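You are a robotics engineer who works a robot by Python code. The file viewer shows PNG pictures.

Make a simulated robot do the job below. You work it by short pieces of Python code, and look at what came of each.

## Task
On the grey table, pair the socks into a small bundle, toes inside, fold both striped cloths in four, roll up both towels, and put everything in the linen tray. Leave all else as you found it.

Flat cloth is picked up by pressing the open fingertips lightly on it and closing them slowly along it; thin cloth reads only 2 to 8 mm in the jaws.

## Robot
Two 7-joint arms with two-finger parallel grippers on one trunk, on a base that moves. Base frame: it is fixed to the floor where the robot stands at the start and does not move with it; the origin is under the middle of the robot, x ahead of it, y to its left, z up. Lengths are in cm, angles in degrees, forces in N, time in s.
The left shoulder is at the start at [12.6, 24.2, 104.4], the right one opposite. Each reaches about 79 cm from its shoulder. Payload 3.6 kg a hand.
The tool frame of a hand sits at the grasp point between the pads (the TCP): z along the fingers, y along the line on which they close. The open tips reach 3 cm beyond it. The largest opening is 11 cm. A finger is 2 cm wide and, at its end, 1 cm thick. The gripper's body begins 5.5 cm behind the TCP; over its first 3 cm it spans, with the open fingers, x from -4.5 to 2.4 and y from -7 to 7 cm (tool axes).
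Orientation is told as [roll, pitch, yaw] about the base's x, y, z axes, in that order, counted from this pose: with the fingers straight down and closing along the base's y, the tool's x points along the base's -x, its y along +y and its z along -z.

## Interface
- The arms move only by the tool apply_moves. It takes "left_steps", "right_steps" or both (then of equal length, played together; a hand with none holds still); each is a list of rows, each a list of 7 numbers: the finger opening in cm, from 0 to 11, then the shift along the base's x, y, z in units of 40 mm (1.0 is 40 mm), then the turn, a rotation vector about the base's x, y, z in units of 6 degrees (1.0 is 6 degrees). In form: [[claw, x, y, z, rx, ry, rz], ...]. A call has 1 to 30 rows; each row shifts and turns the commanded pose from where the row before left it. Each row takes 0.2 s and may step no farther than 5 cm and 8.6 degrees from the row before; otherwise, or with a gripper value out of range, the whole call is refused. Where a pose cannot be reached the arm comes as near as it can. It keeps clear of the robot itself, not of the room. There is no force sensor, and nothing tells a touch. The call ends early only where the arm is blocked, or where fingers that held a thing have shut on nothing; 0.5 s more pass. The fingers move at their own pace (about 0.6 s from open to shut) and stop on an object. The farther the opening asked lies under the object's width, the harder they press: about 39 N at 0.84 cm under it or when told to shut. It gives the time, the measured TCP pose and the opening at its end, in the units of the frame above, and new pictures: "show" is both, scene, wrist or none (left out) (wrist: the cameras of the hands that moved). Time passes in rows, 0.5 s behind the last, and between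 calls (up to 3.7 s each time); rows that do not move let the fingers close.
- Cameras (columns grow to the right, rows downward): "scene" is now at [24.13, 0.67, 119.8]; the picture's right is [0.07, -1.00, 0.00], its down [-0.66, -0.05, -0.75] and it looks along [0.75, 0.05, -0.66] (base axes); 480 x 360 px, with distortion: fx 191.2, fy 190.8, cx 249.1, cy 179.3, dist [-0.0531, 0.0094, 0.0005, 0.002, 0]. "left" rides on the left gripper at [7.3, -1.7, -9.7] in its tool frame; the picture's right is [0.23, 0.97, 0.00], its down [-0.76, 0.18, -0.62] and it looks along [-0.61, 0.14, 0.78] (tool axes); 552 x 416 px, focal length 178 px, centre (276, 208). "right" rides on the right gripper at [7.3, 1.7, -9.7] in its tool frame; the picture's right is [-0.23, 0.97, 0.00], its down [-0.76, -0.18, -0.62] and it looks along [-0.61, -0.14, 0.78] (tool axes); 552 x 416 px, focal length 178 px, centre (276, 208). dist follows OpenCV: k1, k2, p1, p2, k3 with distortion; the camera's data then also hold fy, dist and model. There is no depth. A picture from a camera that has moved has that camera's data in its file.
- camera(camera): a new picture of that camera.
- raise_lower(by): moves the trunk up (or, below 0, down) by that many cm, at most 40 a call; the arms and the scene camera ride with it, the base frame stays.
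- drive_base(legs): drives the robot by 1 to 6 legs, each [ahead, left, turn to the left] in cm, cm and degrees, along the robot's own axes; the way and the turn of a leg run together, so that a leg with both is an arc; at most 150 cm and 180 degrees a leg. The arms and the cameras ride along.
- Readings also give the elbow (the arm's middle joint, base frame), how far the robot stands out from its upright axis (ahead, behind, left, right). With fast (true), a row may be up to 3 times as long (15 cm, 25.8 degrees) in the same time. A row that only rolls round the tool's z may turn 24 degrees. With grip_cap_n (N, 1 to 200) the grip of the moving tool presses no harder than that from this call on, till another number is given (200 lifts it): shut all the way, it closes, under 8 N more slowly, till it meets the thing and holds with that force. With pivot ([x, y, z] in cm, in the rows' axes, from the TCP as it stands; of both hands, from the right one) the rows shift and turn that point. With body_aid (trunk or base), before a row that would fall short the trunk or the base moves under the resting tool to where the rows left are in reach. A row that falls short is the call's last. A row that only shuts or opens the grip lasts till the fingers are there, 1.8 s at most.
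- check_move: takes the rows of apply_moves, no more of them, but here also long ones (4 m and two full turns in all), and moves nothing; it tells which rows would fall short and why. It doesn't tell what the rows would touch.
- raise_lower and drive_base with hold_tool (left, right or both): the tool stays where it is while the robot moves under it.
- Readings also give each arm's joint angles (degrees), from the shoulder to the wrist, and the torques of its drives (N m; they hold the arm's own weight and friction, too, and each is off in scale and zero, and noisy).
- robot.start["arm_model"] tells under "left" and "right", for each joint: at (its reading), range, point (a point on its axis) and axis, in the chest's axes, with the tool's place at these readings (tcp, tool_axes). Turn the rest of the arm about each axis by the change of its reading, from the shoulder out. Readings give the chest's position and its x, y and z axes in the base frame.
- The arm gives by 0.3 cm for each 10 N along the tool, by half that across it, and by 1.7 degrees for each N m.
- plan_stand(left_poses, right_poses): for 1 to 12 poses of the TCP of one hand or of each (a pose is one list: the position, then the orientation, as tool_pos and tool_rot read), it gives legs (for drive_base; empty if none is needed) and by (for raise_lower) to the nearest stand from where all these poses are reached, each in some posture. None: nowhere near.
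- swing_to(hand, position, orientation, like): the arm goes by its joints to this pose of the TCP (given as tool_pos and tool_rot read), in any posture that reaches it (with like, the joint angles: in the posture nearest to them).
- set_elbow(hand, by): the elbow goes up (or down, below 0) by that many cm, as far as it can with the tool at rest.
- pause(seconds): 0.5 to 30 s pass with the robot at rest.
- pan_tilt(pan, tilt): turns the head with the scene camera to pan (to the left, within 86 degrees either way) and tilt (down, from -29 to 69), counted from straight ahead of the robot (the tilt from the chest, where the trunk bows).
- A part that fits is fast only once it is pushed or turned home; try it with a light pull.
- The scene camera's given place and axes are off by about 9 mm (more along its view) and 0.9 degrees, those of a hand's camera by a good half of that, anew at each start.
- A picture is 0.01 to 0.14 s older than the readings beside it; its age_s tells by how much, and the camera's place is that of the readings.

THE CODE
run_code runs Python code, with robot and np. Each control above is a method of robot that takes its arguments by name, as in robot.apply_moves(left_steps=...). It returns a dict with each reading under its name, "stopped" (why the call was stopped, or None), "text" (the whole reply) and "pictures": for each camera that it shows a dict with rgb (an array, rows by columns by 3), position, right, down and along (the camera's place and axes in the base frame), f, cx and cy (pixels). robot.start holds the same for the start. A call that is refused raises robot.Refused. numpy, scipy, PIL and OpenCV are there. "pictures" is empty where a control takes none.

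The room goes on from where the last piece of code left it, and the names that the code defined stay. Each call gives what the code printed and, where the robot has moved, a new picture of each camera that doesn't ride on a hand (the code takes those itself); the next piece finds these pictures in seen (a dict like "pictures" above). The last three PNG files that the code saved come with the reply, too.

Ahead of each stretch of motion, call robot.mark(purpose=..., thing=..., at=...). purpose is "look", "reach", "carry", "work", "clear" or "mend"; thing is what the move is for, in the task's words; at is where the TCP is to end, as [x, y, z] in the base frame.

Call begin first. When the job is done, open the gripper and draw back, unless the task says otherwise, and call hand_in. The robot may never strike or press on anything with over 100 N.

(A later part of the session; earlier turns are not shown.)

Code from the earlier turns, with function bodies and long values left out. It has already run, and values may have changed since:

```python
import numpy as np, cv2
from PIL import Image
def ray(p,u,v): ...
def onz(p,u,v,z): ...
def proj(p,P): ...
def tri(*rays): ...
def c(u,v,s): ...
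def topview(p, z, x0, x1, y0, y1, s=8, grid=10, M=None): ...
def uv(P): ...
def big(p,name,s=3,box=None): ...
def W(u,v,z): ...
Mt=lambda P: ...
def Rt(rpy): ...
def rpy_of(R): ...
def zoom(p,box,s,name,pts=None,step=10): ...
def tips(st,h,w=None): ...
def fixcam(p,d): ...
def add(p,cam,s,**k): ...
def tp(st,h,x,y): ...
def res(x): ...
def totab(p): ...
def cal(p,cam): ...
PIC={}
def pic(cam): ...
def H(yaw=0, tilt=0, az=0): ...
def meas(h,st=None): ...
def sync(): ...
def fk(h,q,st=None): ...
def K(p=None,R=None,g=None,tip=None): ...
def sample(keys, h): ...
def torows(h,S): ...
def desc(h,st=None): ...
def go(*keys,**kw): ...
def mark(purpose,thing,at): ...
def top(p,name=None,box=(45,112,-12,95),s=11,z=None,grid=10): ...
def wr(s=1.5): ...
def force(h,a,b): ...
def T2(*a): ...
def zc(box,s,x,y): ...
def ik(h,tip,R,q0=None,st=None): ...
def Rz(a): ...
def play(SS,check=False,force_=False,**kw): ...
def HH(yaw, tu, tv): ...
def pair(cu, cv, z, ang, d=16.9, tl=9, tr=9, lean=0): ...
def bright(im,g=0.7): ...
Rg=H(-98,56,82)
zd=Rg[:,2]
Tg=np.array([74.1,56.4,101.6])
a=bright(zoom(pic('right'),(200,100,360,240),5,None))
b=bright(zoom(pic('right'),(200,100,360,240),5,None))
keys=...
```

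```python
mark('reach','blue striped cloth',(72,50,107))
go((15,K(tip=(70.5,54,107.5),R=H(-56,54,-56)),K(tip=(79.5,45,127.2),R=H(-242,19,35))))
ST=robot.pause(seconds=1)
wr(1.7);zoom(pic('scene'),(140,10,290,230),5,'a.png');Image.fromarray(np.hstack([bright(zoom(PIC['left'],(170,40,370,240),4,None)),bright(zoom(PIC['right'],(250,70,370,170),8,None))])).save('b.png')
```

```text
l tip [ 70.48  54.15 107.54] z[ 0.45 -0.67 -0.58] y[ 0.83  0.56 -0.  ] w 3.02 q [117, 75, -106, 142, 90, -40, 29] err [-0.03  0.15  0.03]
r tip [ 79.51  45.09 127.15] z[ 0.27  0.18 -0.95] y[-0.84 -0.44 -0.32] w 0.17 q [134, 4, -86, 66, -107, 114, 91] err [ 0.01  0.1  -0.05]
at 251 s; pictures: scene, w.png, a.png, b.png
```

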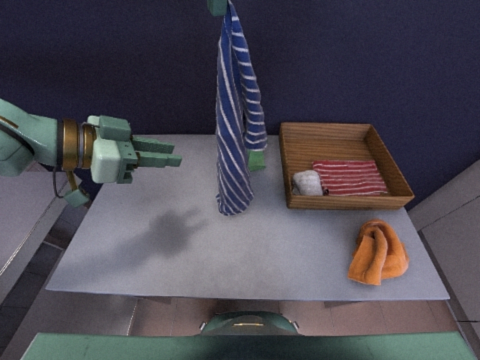

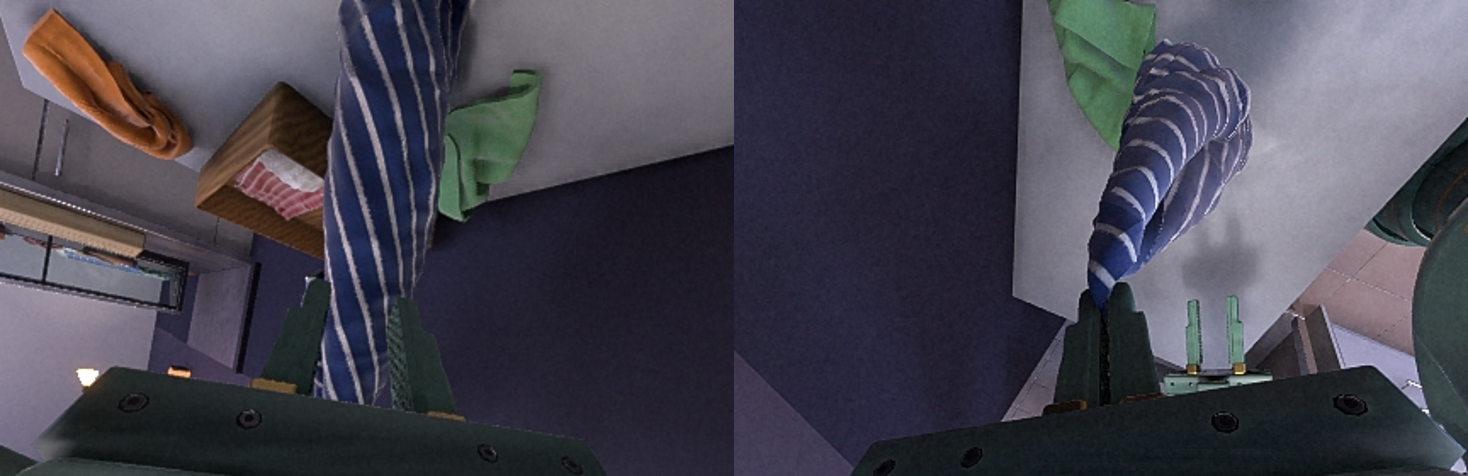

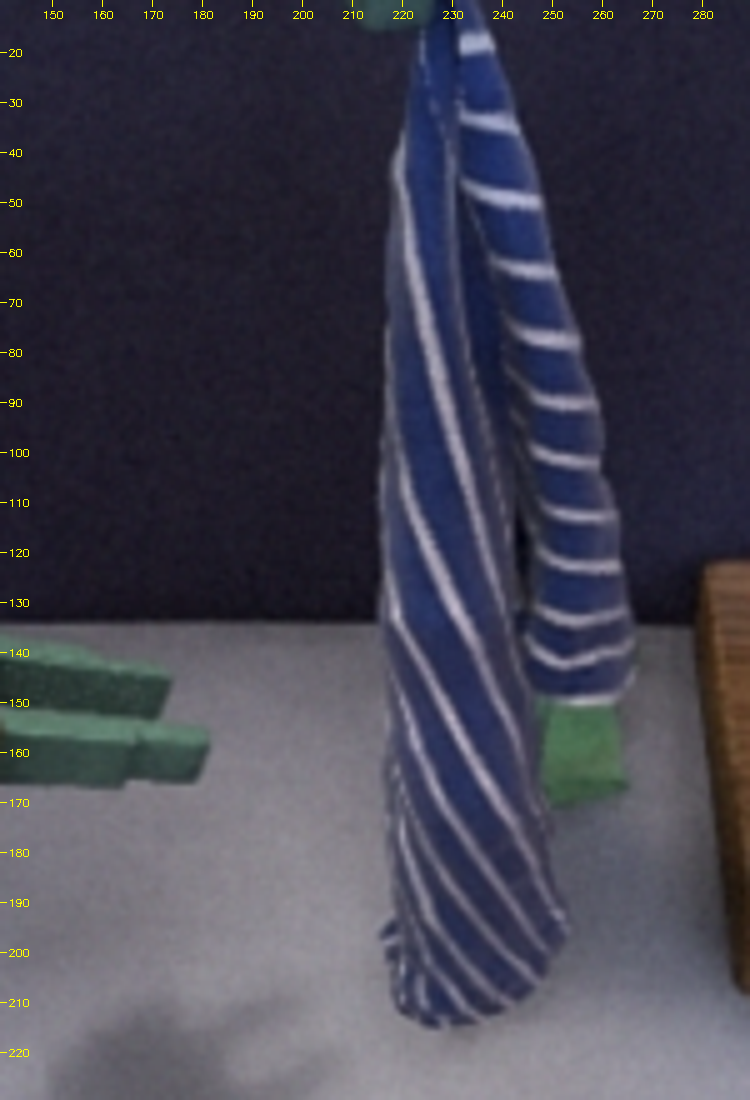

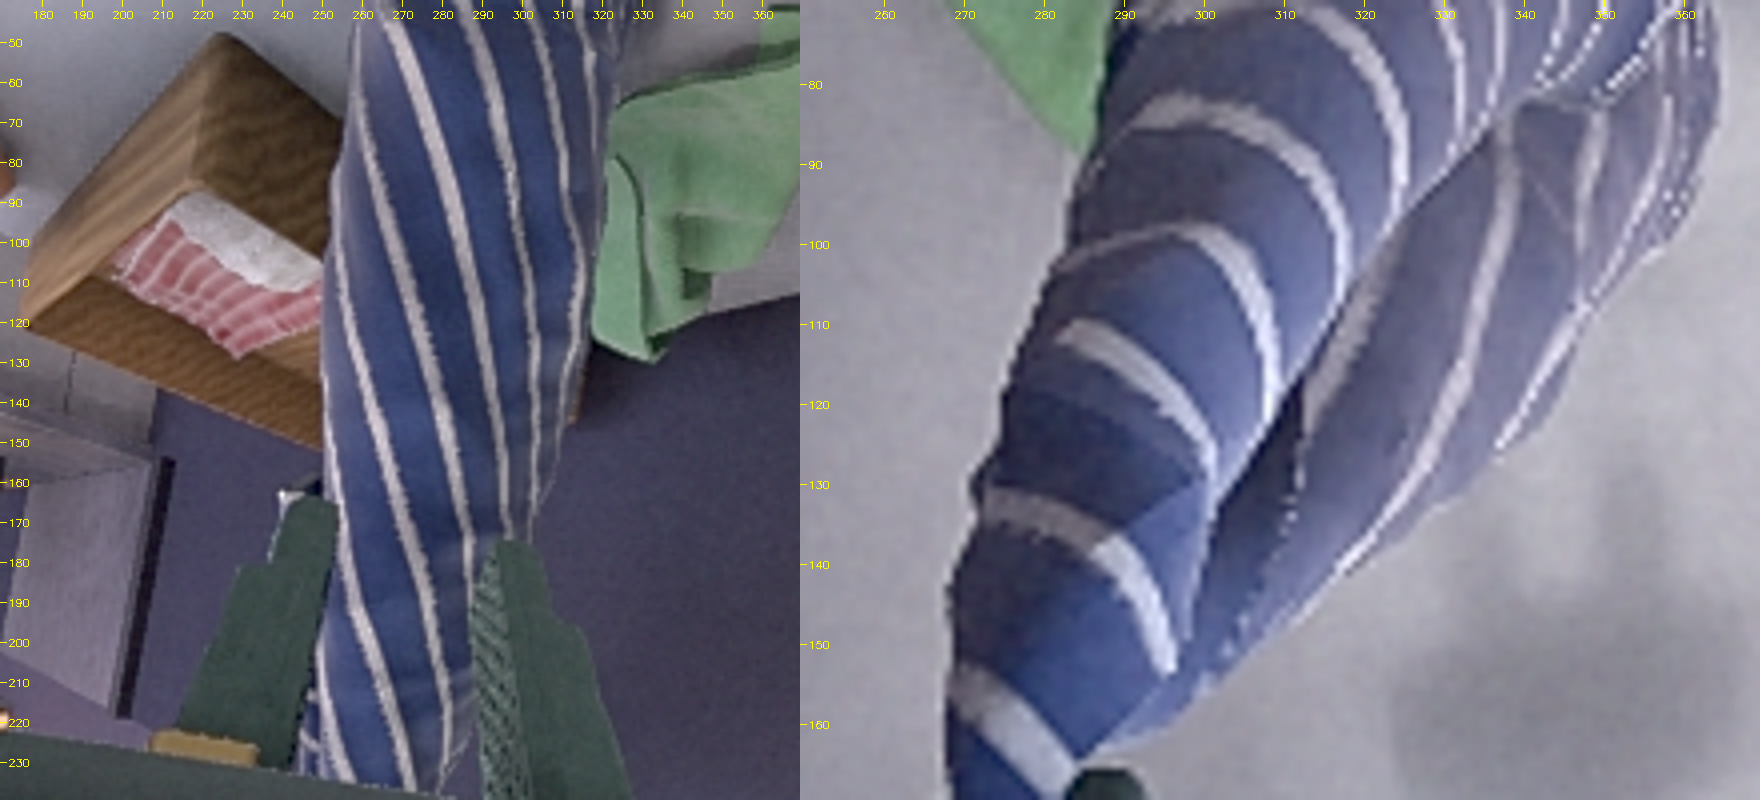

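```python
def avgpic(cam,n=8):
    ps=[pic(cam) for i in range(n)];p=dict(ps[-1]);p['rgb']=np.mean([q['rgb'].astype(float) for q in ps],0).round().astype(np.uint8);PIC[cam]=p;return p
S=avgpic('scene');Rr=avgpic('right');Ll=avgpic('left')
Image.fromarray(np.hstack([bright(zoom(S,(210,70,280,170),10,None),.5),bright(zoom(S,(205,150,265,250),10,None),.5)])).save('a.png')
Image.fromarray(bright(zoom(Rr,(270,10,380,120),10,None),.55)).save('b.png')
big(Ll,'c.png',3,(150,0,420,260))
```

```text
at 251 s; pictures: a.png, b.png, c.png
```

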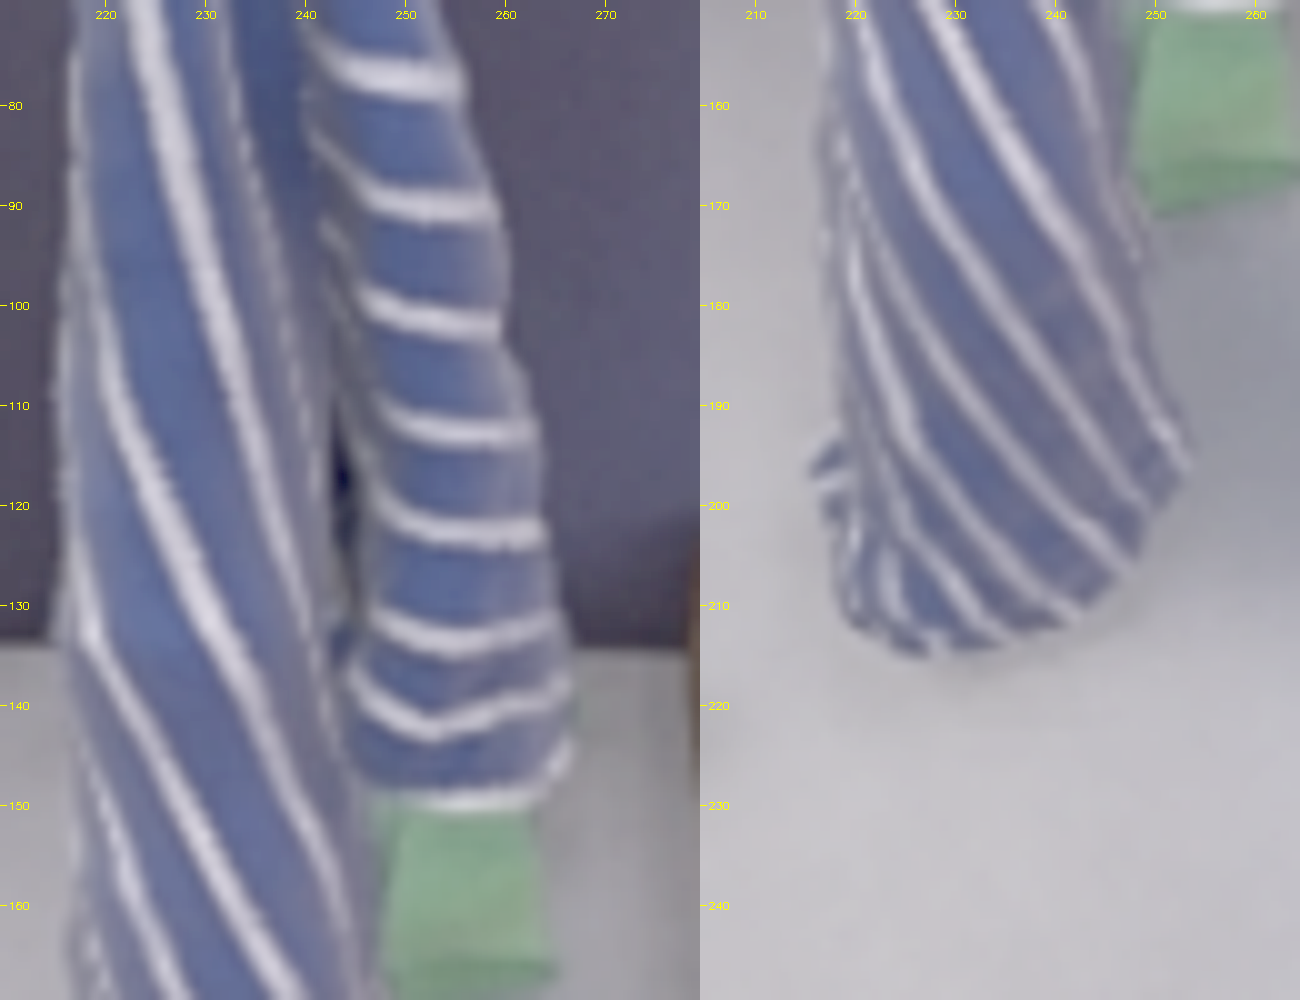

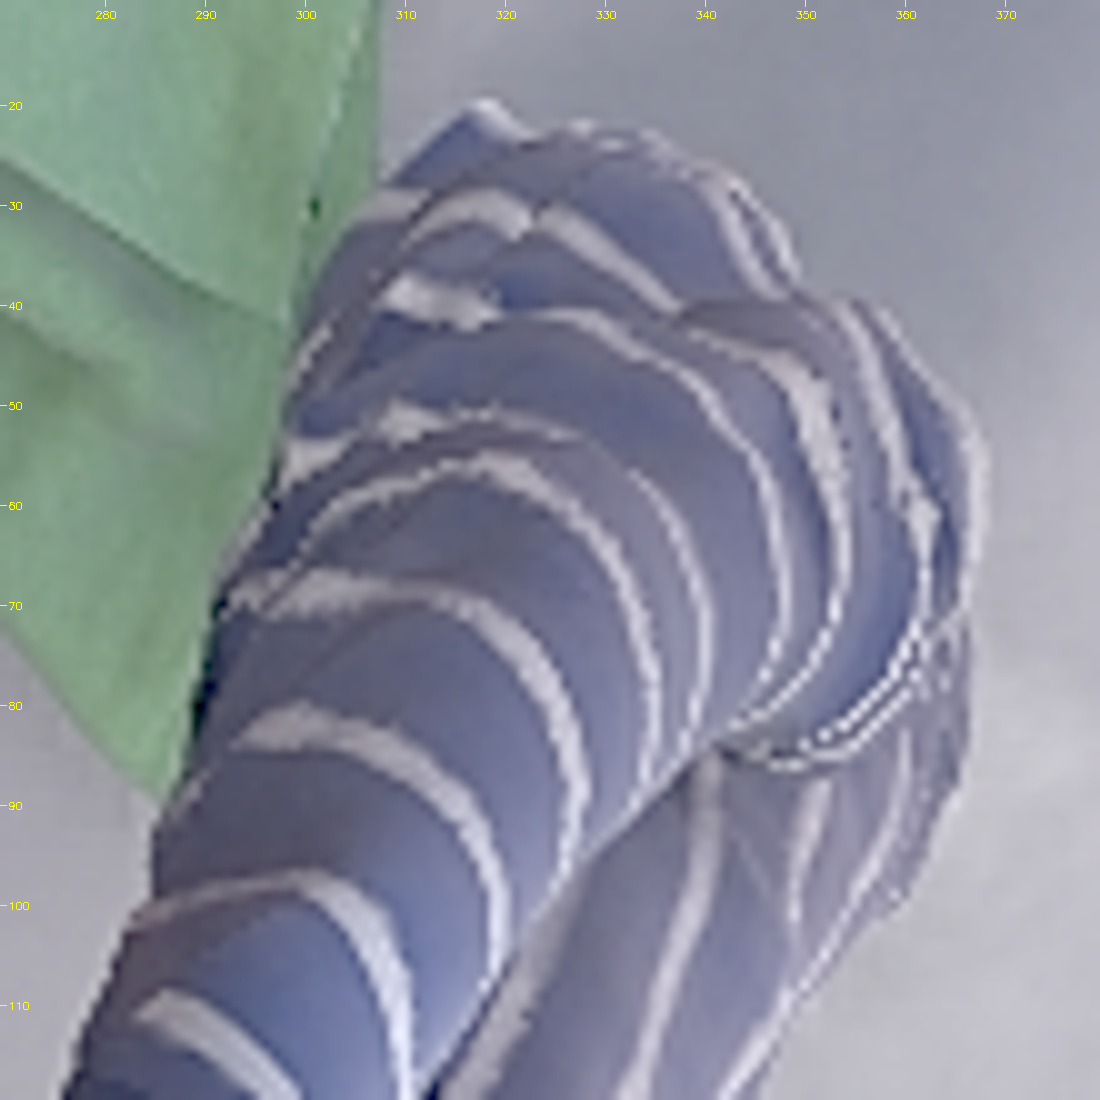

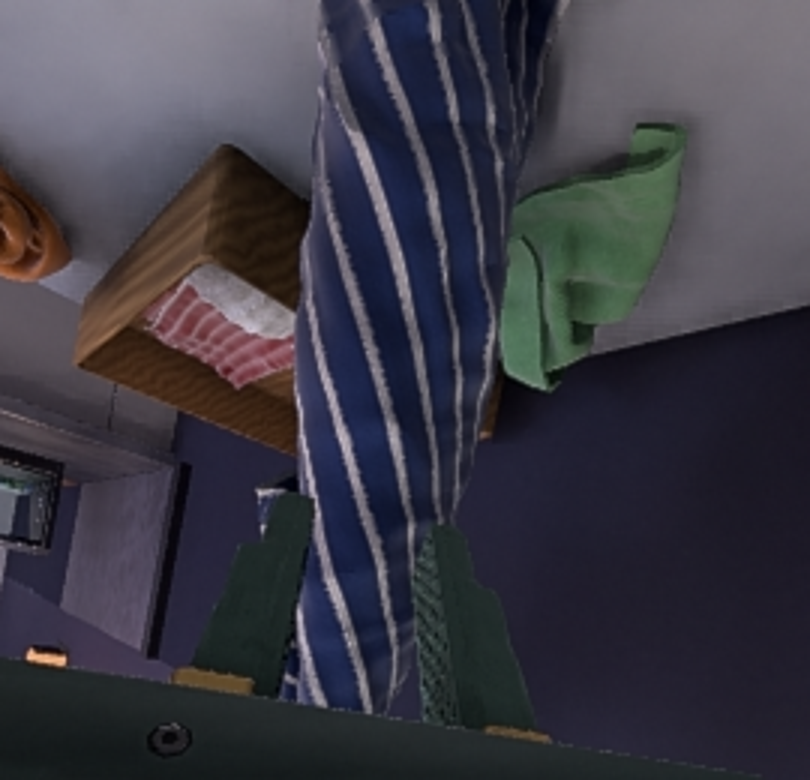

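```python
mark('reach','blue striped cloth',(73,54,91))
keys=[(12,K(tip=(70.5,57,99),R=H(-52,52,-52)),K(tip=(78.5,45,128.5),R=H(-150,19,35))),(12,K(tip=(70.5,57,93),R=H(-50,50,-50)),K(tip=(77.5,45,129.5),R=H(-58,19,35)))]
go(*keys)
ST=robot.pause(seconds=1)
wr(1.7);S=avgpic('scene',4);zoom(S,(150,60,290,240),6,'a.png');Image.fromarray(bright(zoom(PIC['left'],(170,40,400,260),4,None))).save('b.png')
```

```text
l tip [70.58 57.12 93.  ] z[ 0.49 -0.59 -0.64] y[ 0.77  0.64 -0.  ] w 3.02 q [93, 75, -112, 138, 46, -31, 45] err [ 0.07  0.13 -0.01]
r tip [ 77.51  45.05 129.5 ] z[ 0.27  0.18 -0.95] y[0.81 0.5  0.32] w 0.17 q [142, 4, -93, 66, -95, 111, -92] err [0.01 0.06 0.  ]
at 259 s; pictures: scene, w.png, a.png, b.png
```

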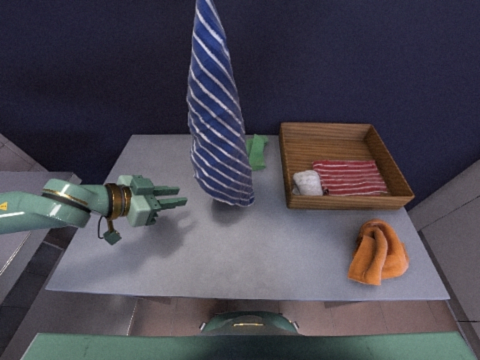

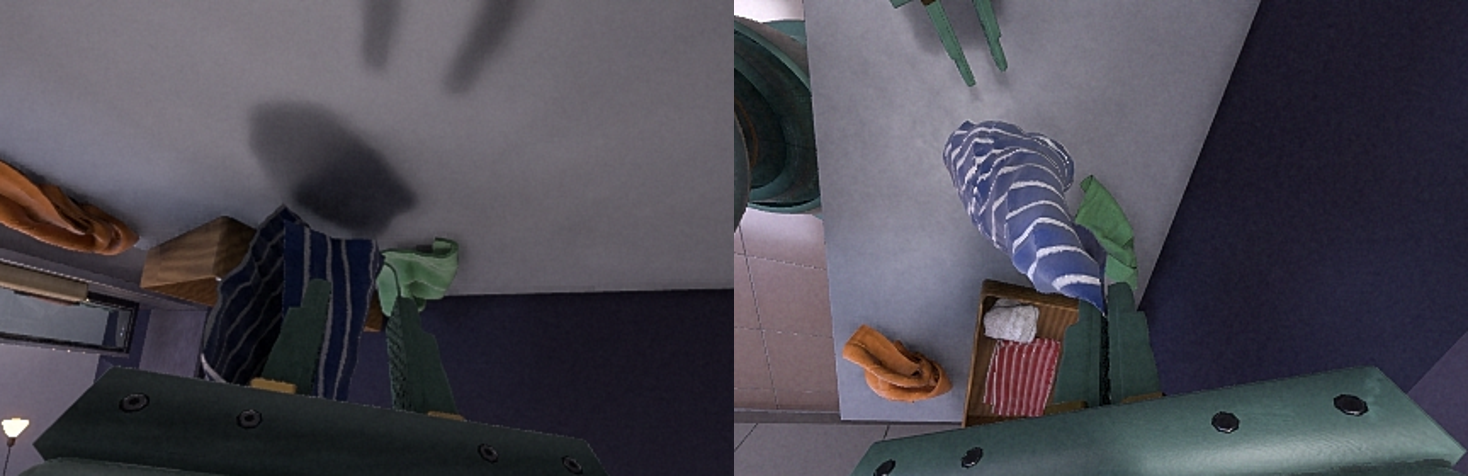

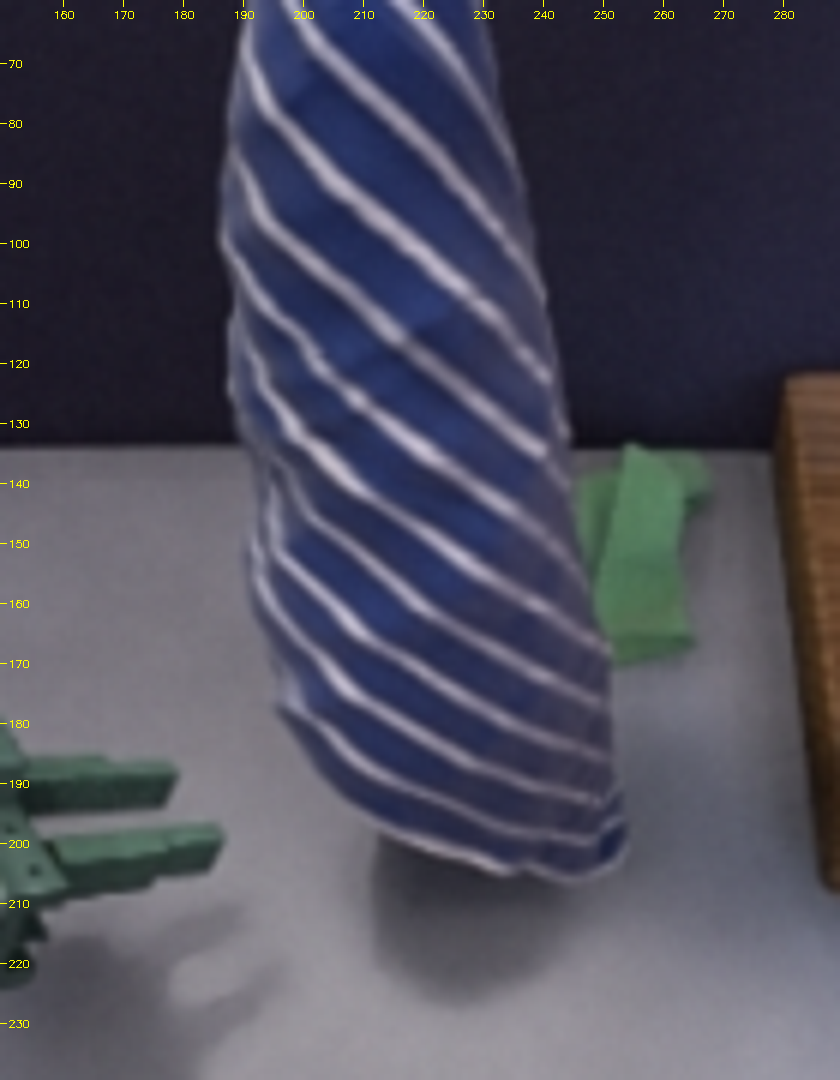

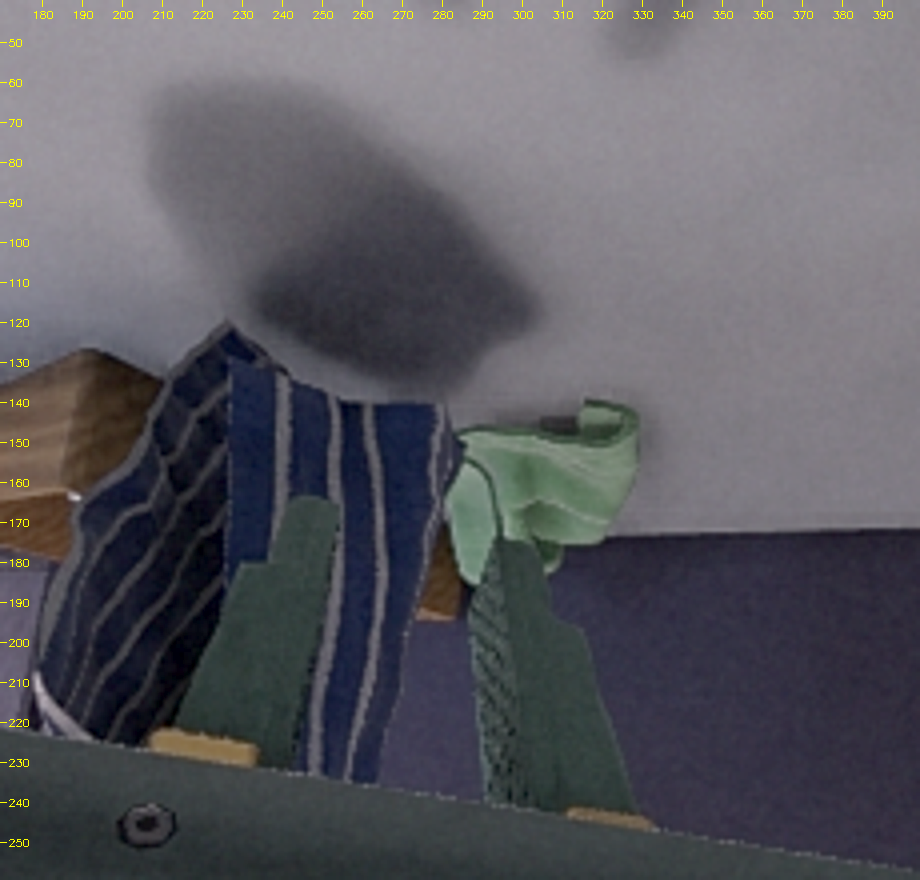

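```python
print(T2(('left',226,120),('scene',245,206)),T2(('left',226,120),('scene',236,204)),T2(('left',178,208),('scene',196,178)))
o,d=ray(PIC['left'],227,129);print([(o+d*t).round(1) for t in(18,20,22,24,26)])
go((10,K(tip=(71,54,91),R=H(-52,52,-52)),K(R=H(-135,19,35))))
ST=robot.pause(seconds=1)
wr(1.7);S=avgpic('scene',4);zoom(S,(150,60,290,240),6,'a.png');Image.fromarray(bright(zoom(PIC['left'],(170,40,400,260),4,None))).save('b.png')
```

```text
(array([73.7, 41.6, 82.5]), [0.27, 0.27]) (array([72.9, 44.1, 84. ]), [0.29, 0.29]) (array([68.3, 51.1, 98.6]), [2.79, 2.79])
[array([68.2, 52.9, 89. ]), array([69.1, 51.2, 88.3]), array([70. , 49.6, 87.5]), array([70.9, 48. , 86.8]), array([71.8, 46.4, 86. ])]
l tip [71.07 54.15 90.98] z[ 0.49 -0.61 -0.62] y[ 0.78  0.62 -0.  ] w 3.02 q [86, 68, -111, 135, 34, -31, 55] err [ 0.07  0.13 -0.01]
r tip [ 77.49  45.06 129.46] z[ 0.27  0.19 -0.95] y[ 0.7  -0.71  0.05] w 0.17 q [140, 5, -90, 67, -99, 113, -15] err [-0.01  0.05 -0.04]
at 264 s; pictures: scene, w.png, a.png, b.png
```

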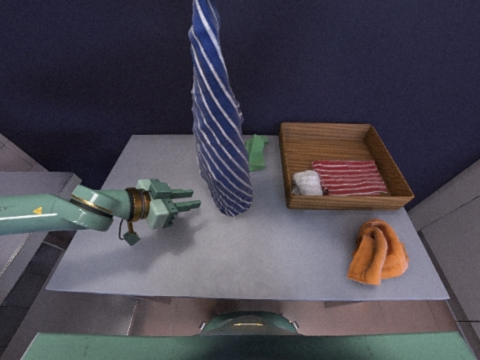

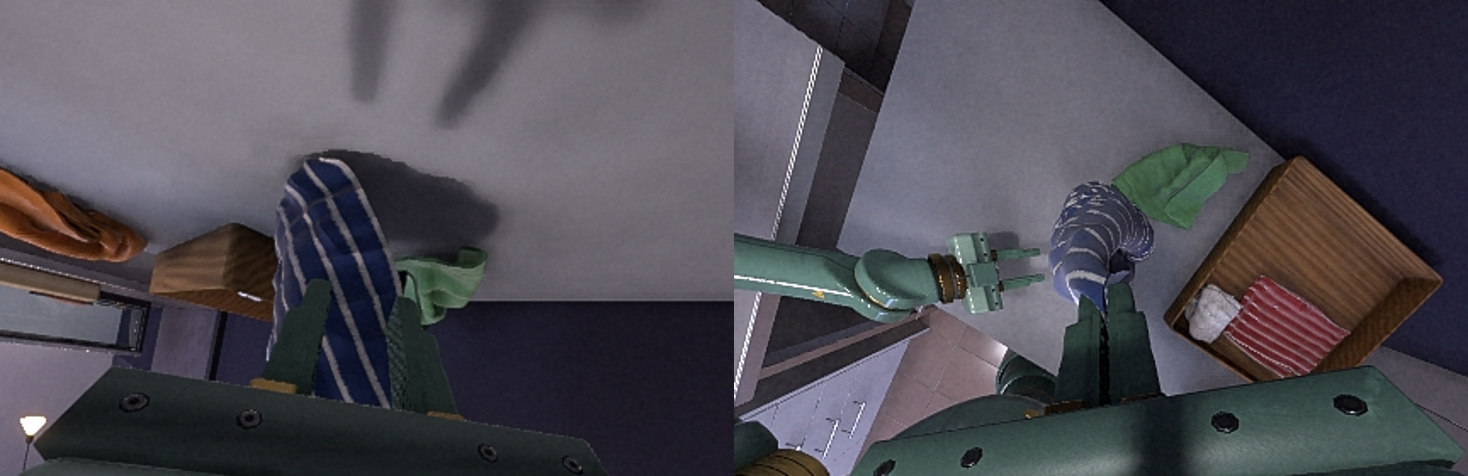

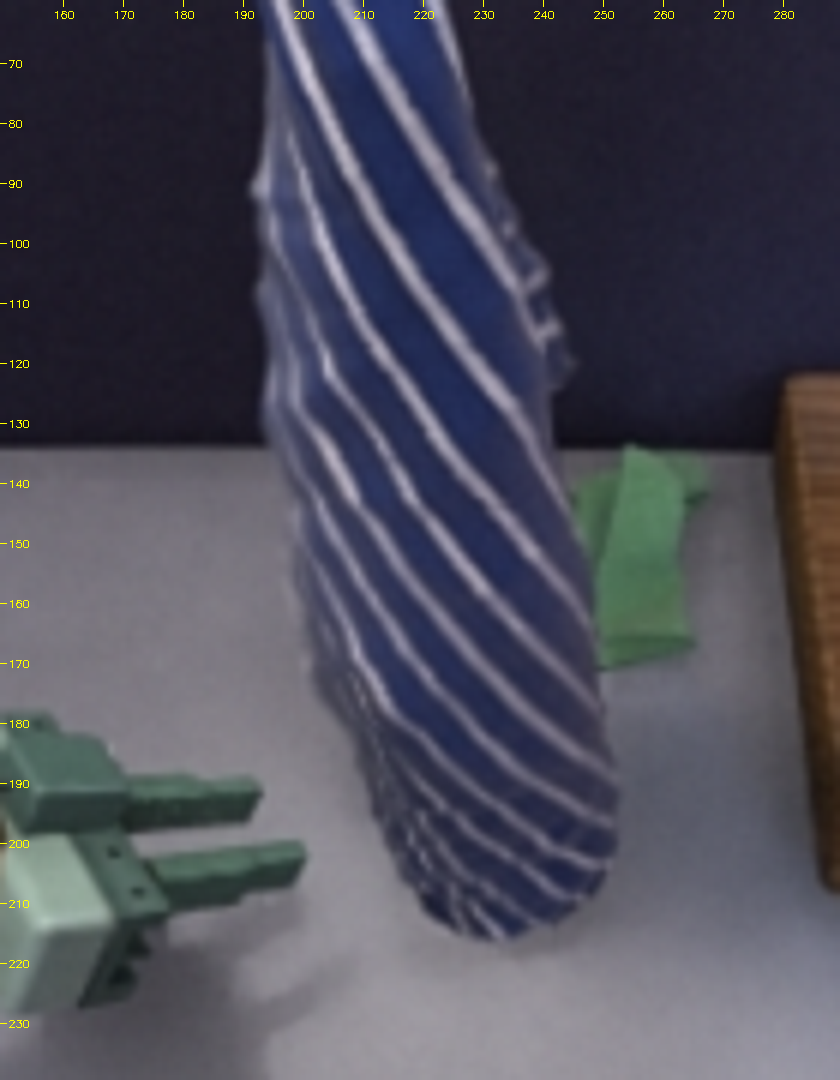

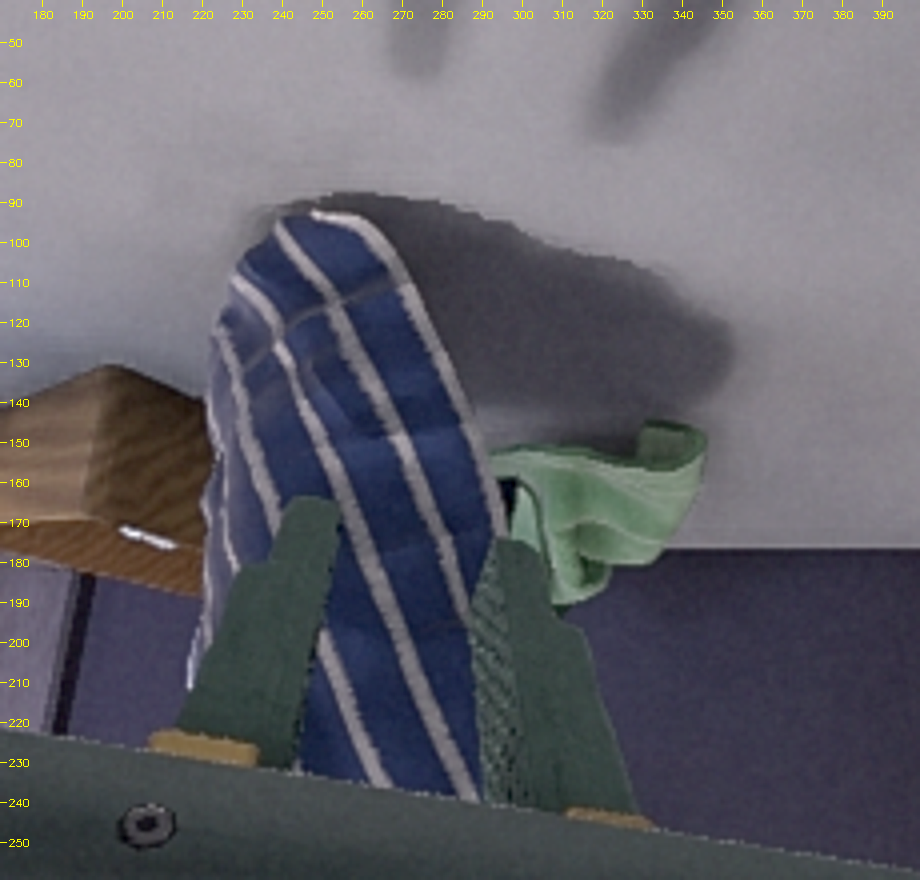

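```python
mark('reach','blue striped cloth',(72,46,88))
go((10,K(tip=(69.5,51,92),R=H(-55,46,-55)),K(tip=(77.5,45,132),R=H(-64,19,35))))
ST=robot.pause(seconds=1)
wr(1.7);S=avgpic('scene',4);zoom(S,(170,140,280,230),8,'a.png');Image.fromarray(bright(zoom(PIC['left'],(190,80,360,240),6,None))).save('b.png')
```

```text
l tip [69.57 51.16 92.06] z[ 0.41 -0.59 -0.69] y[ 0.82  0.58 -0.  ] w 3.02 q [93, 61, -112, 138, 47, -41, 56] err [0.07 0.16 0.06]
r tip [ 77.44  45.07 131.96] z[ 0.27  0.18 -0.95] y[0.85 0.41 0.32] w 0.17 q [144, 2, -93, 60, -96, 115, -91] err [-0.07  0.08 -0.04]
at 269 s; pictures: scene, w.png, a.png, b.png
```

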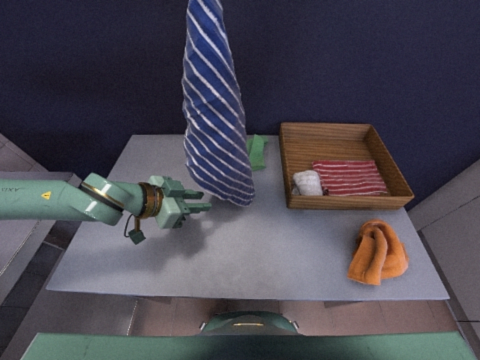

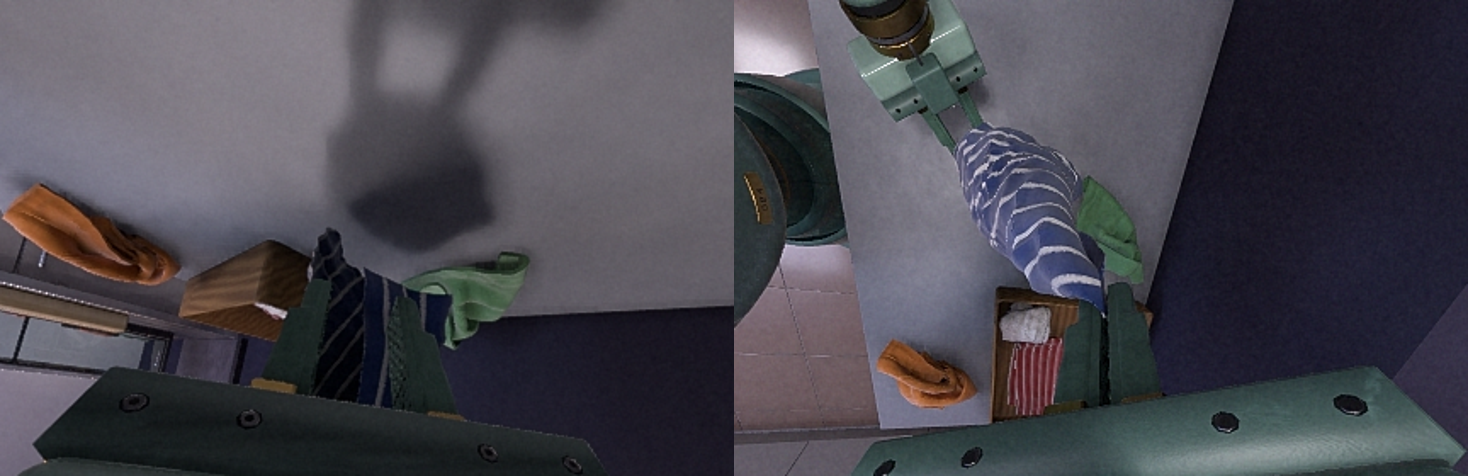

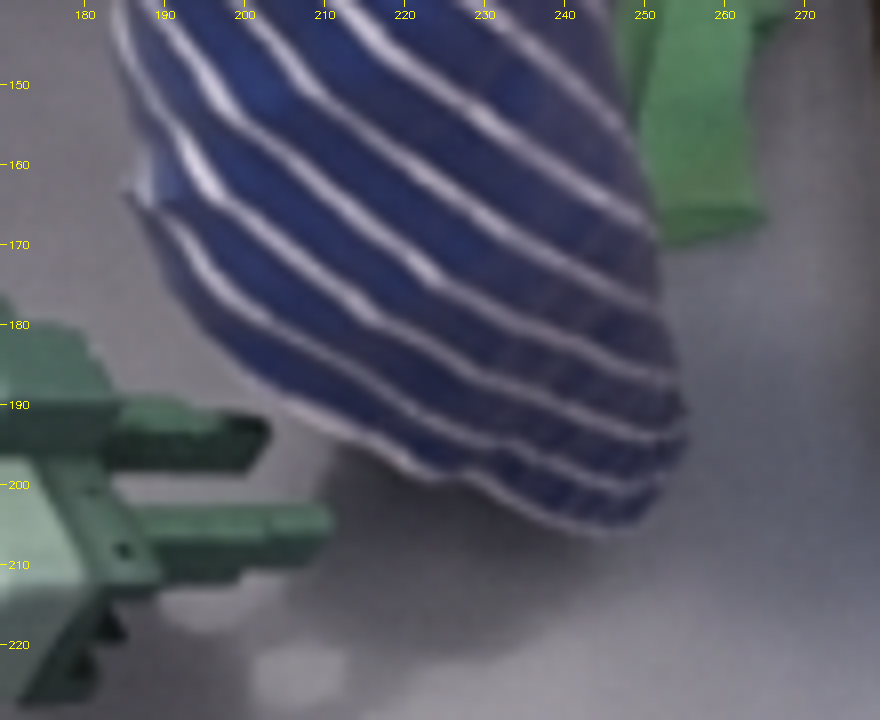

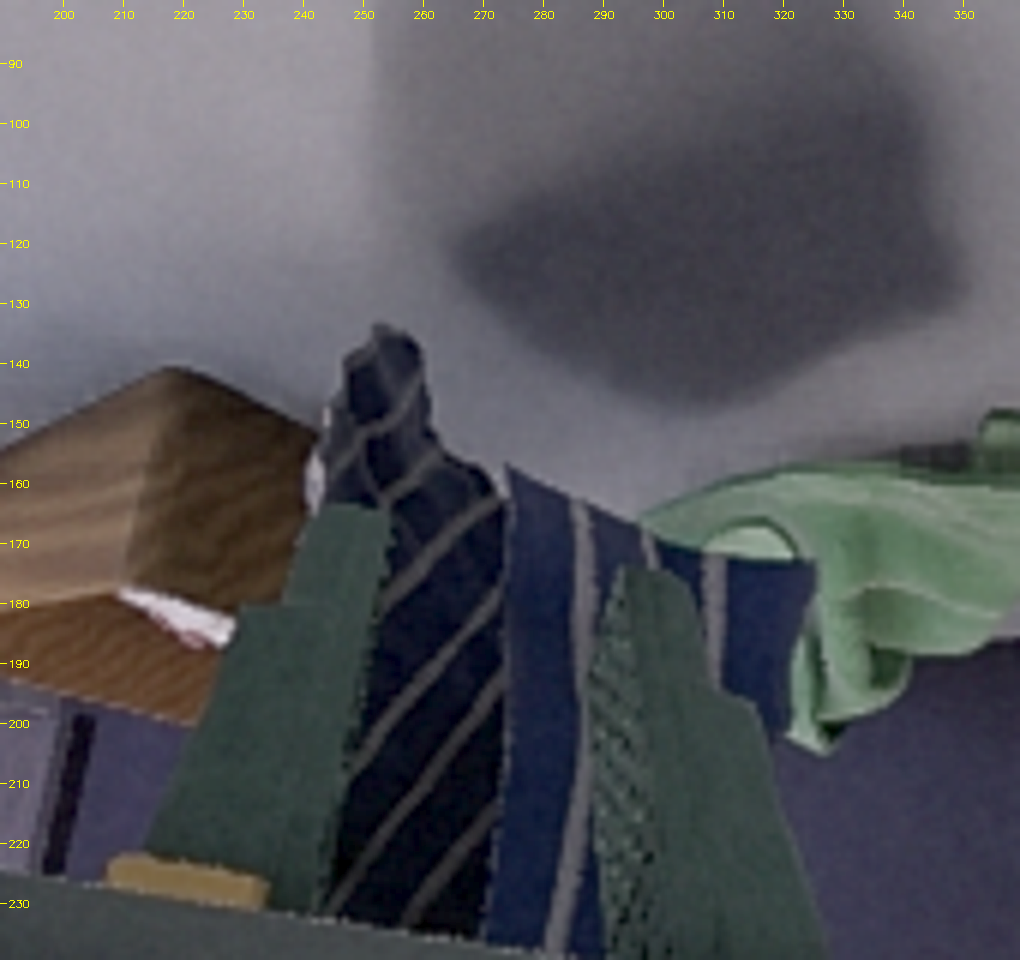

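```python
o2=Rz(-6)@(o-[77.5,45,0])+[77.5,45,2.5];d2=Rz(-6)@d
print('blue corner',tri((o2,d2),ray(PIC['left'],274,157)))
for a,b in[((252,133),(246,206)),((247,139),(238,204.5)),((244,148),(231,200.5)),((241,158),(226,198.5)),((241,165),(222,198))]: print(T2(('left',*a),('scene',*b)))
print(PIC['left']['position'])
```

```text
blue corner (array([70.93914249, 49.30039351, 89.37595441]), [0.16, 0.16])
(array([73. , 41.3, 83.4]), [0.04, 0.04])
(array([71.6, 43.4, 85.9]), [0.4, 0.4])
(array([70.9, 45. , 88.1]), [0.92, 0.92])
(array([70.3, 46.1, 89.9]), [1.07, 1.07])
(array([69.9, 47. , 90.9]), [1.02, 1.02])
[60.10071258 62.08919941 95.84907268]
at 269 s; pictures: none, as the robot has not moved
```

```python
o3,d3=ray(PIC['left'],274,157)
for t in(18,20,22,24,26,28): X=o3+d3*t;print(t,X.round(1),proj(PIC['scene'],X)[0].round(0),np.linalg.norm(X-[77.5,45,132]).round(1))
edge=[(246,206),(241,205.5),(236,203.5),(231,200.5),(226,199),(221,198),(214,194),(207,190.5),(200,186)]
for a in[(252,133),(247,139),(244,148),(241,158),(240,165)]:
    r_=[T2(('left',*a),('scene',*b)) for b in edge];i=int(np.argmin([x[1][0] for x in r_]));print(a,edge[i],r_[i])
```

```text
18 [70.9 49.3 89.2] [[215. 202.]] 43.5
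20 [72.1 47.9 88.5] [[221. 199.]] 43.9
22 [73.3 46.5 87.7] [[227. 197.]] 44.5
24 [74.5 45.1 87. ] [[232. 195.]] 45.1
26 [75.7 43.7 86.3] [[238. 193.]] 45.8
28 [76.9 42.2 85.5] [[243. 191.]] 46.6
(252, 133) (246, 206) (array([73. , 41.3, 83.4]), [0.04, 0.04])
(247, 139) (246, 206) (array([72.3, 41.2, 84.6]), [0.07, 0.07])
(244, 148) (241, 205.5) (array([71.4, 42.6, 86.6]), [0.08, 0.08])
(241, 158) (236, 203.5) (array([70.7, 43.8, 88.6]), [0.09, 0.09])
(240, 165) (236, 203.5) (array([70.5, 43.8, 89.3]), [0.14, 0.14])
at 269 s; pictures: none, as the robot has not moved
```

```python
Rg=H(-55,46,-55);zd=Rg[:,2];Tg=np.array([72.4,41.2,84.7])
go((4,K(tip=Tg-4*zd-.3*Rg[:,1]),None),(4,K(tip=Tg),None))
a=bright(zoom(pic('left'),(200,100,360,240),5,None))
go((3,K(g=0),None),(1,K(),None))
b=bright(zoom(pic('left'),(200,100,360,240),5,None))
Image.fromarray(np.hstack([a,b])).save('a.png');zoom(pic('scene'),(170,140,280,230),8,'b.png');
```

```text
l tip [72.45 41.37 84.73] z[ 0.41 -0.59 -0.69] y[ 0.82  0.58 -0.01] w 3.02 q [79, 38, -107, 121, 35, -47, 69] err [0.05 0.18 0.03]
l tip [72.46 41.35 84.69] z[ 0.42 -0.59 -0.69] y[0.82 0.58 0.  ] w 0.17 q [79, 38, -107, 121, 34, -48, 69] err [ 0.04  0.14 -0.01]
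at 274 s; pictures: scene, a.png, b.png
```

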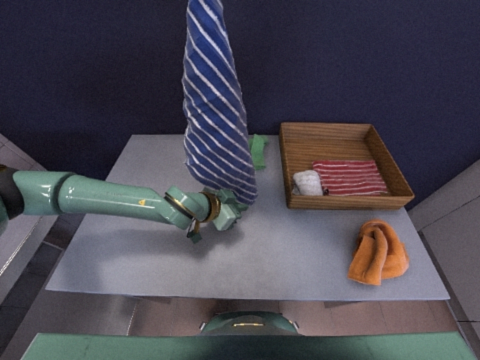

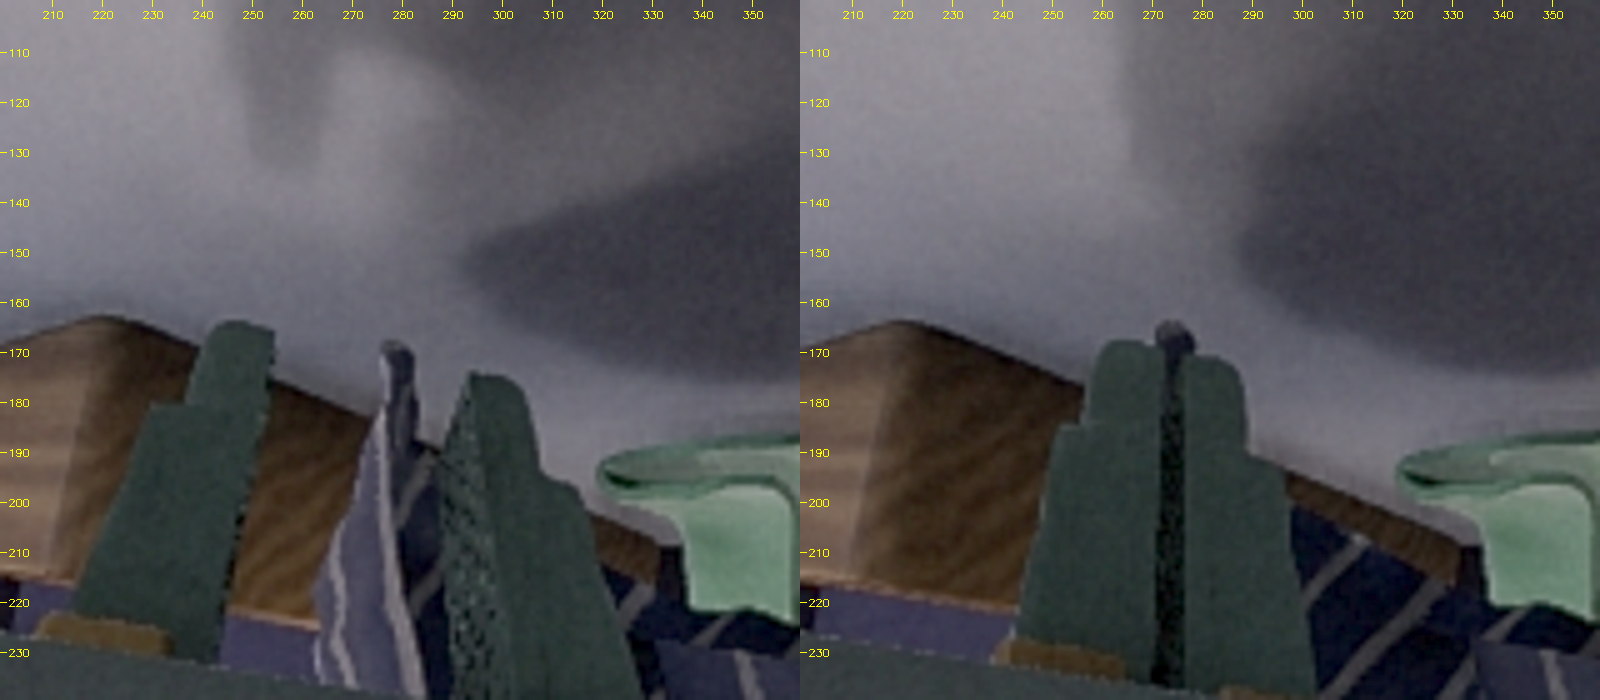

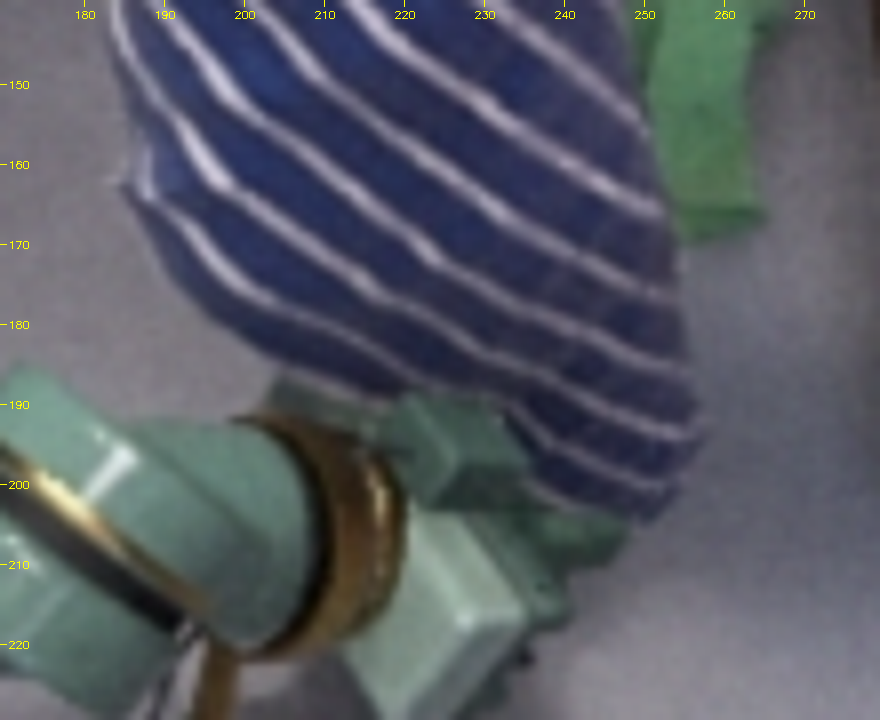

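```python
mark('work','blue striped cloth',(60,82,108))
go((9,K(tip=(67,67,93.5),R=H(-70,40,-60)),K(tip=(70,38,124),R=H(-76,22,55))),(8,K(tip=(61,82,105),R=H(-88,30,-70)),K(tip=(61,36,105),R=H(-90,25,80))))
ST=robot.pause(seconds=.5)
wr(1.7);big(pic('scene'),'a.png',4,(0,80,330,320))
```

```text
l tip [ 61.08  82.13 105.09] z[ 0.17 -0.47 -0.87] y[0.98 0.08 0.16] w 0.17 q [114, 108, -91, 119, 152, -106, -40] err [0.07 0.13 0.09]
r tip [ 60.94  36.09 105.  ] z[ 0.07  0.41 -0.91] y[ 1.   -0.01  0.07] w 0.17 q [110, 41, -86, 140, -107, 80, -12] err [-0.06  0.1   0.  ]
at 279 s; pictures: scene, w.png, a.png
```

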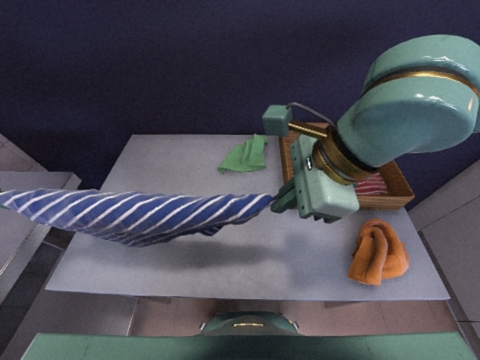

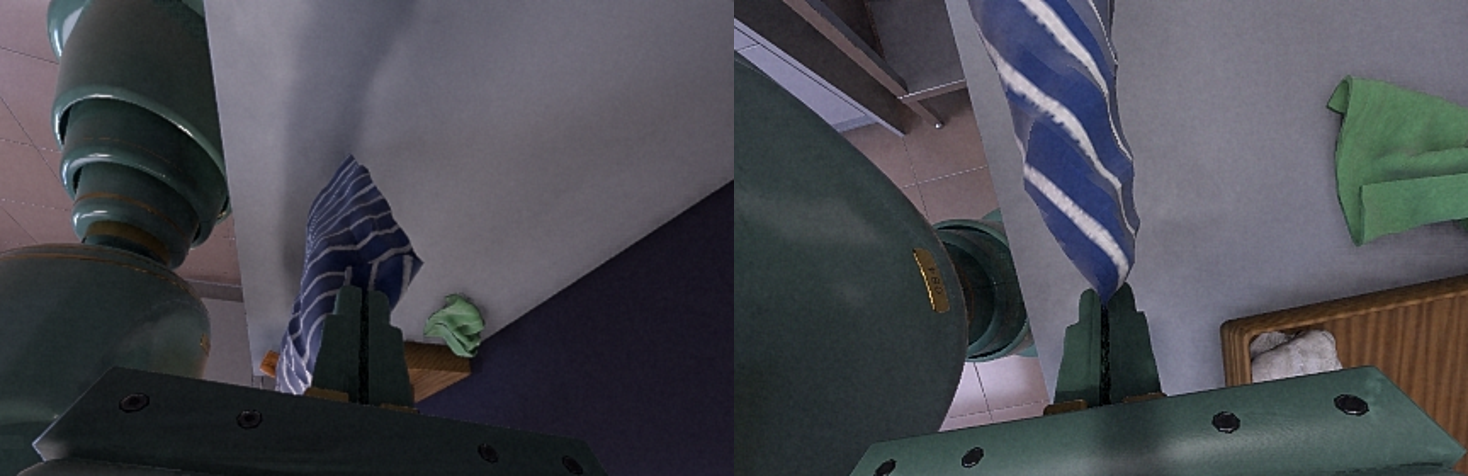

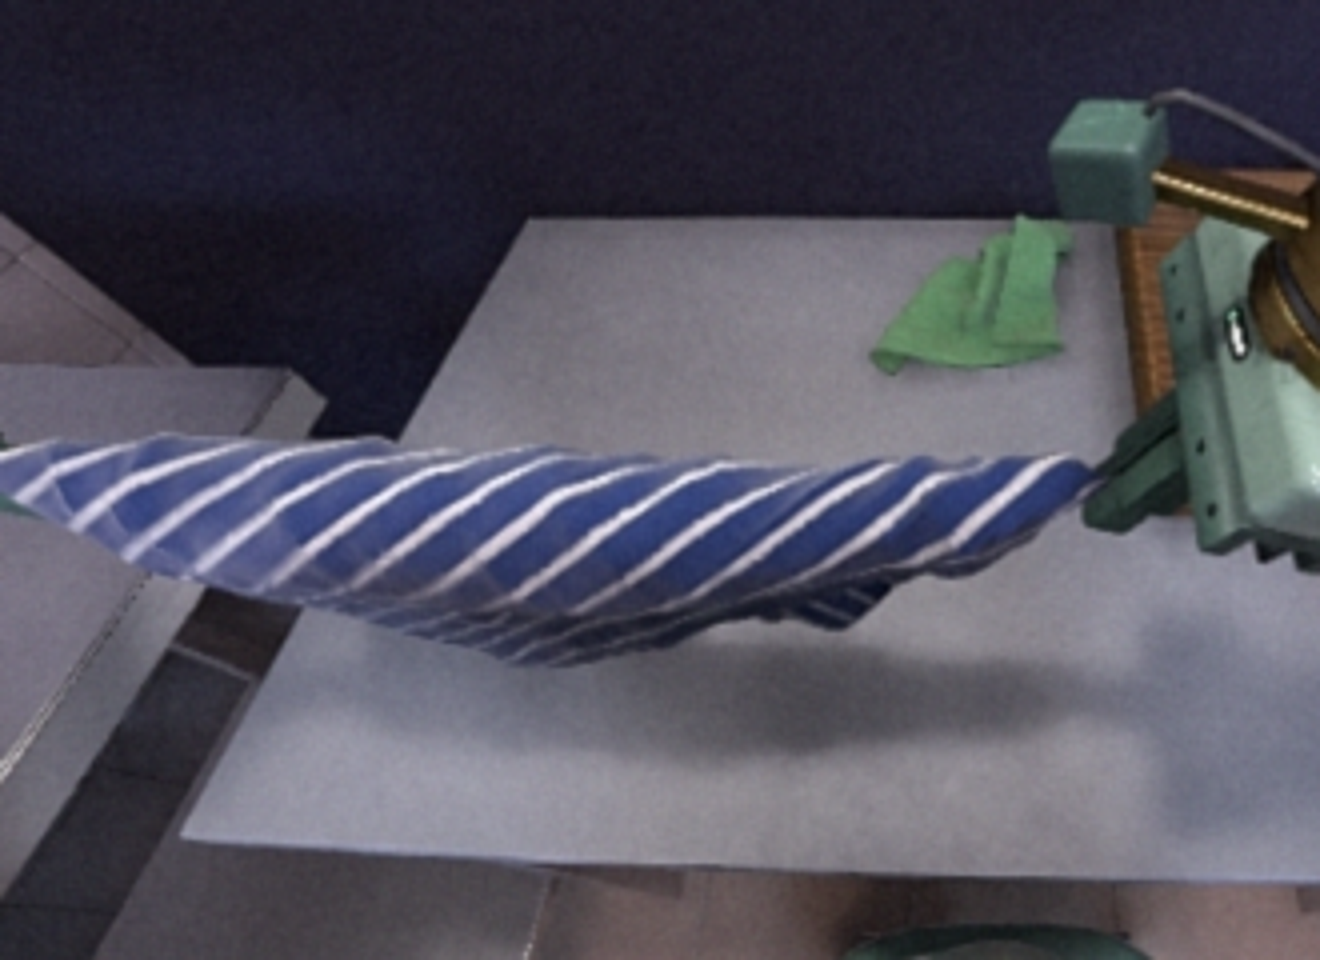

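```python
go((3,K(tip=(61.5,82,101)),K(tip=(61.5,36,101))),(11,K(tip=(81,81.8,83.5),R=H(-88,22,-60)),K(tip=(81,36.3,83.5),R=H(-90,15,70))))
wr(1.7);big(pic('scene'),'a.png',5,(50,100,300,300));Image.fromarray(bright(top(PIC['scene'],None,(48,90,30,90),18,grid=2))).save('b.png')
```

```text
l tip [81.03 81.92 83.54] z[ 0.19 -0.32 -0.93] y[0.98 0.07 0.18] w 0.17 q [98, 65, -119, 80, 132, -56, -73] err [0.03 0.12 0.04]
r tip [80.92 36.39 83.42] z[ 0.09  0.24 -0.97] y[ 1.   -0.01  0.09] w 0.17 q [90, 23, -104, 88, -115, 67, -41] err [-0.08  0.09 -0.08]
at 283 s; pictures: scene, w.png, a.png, b.png
```

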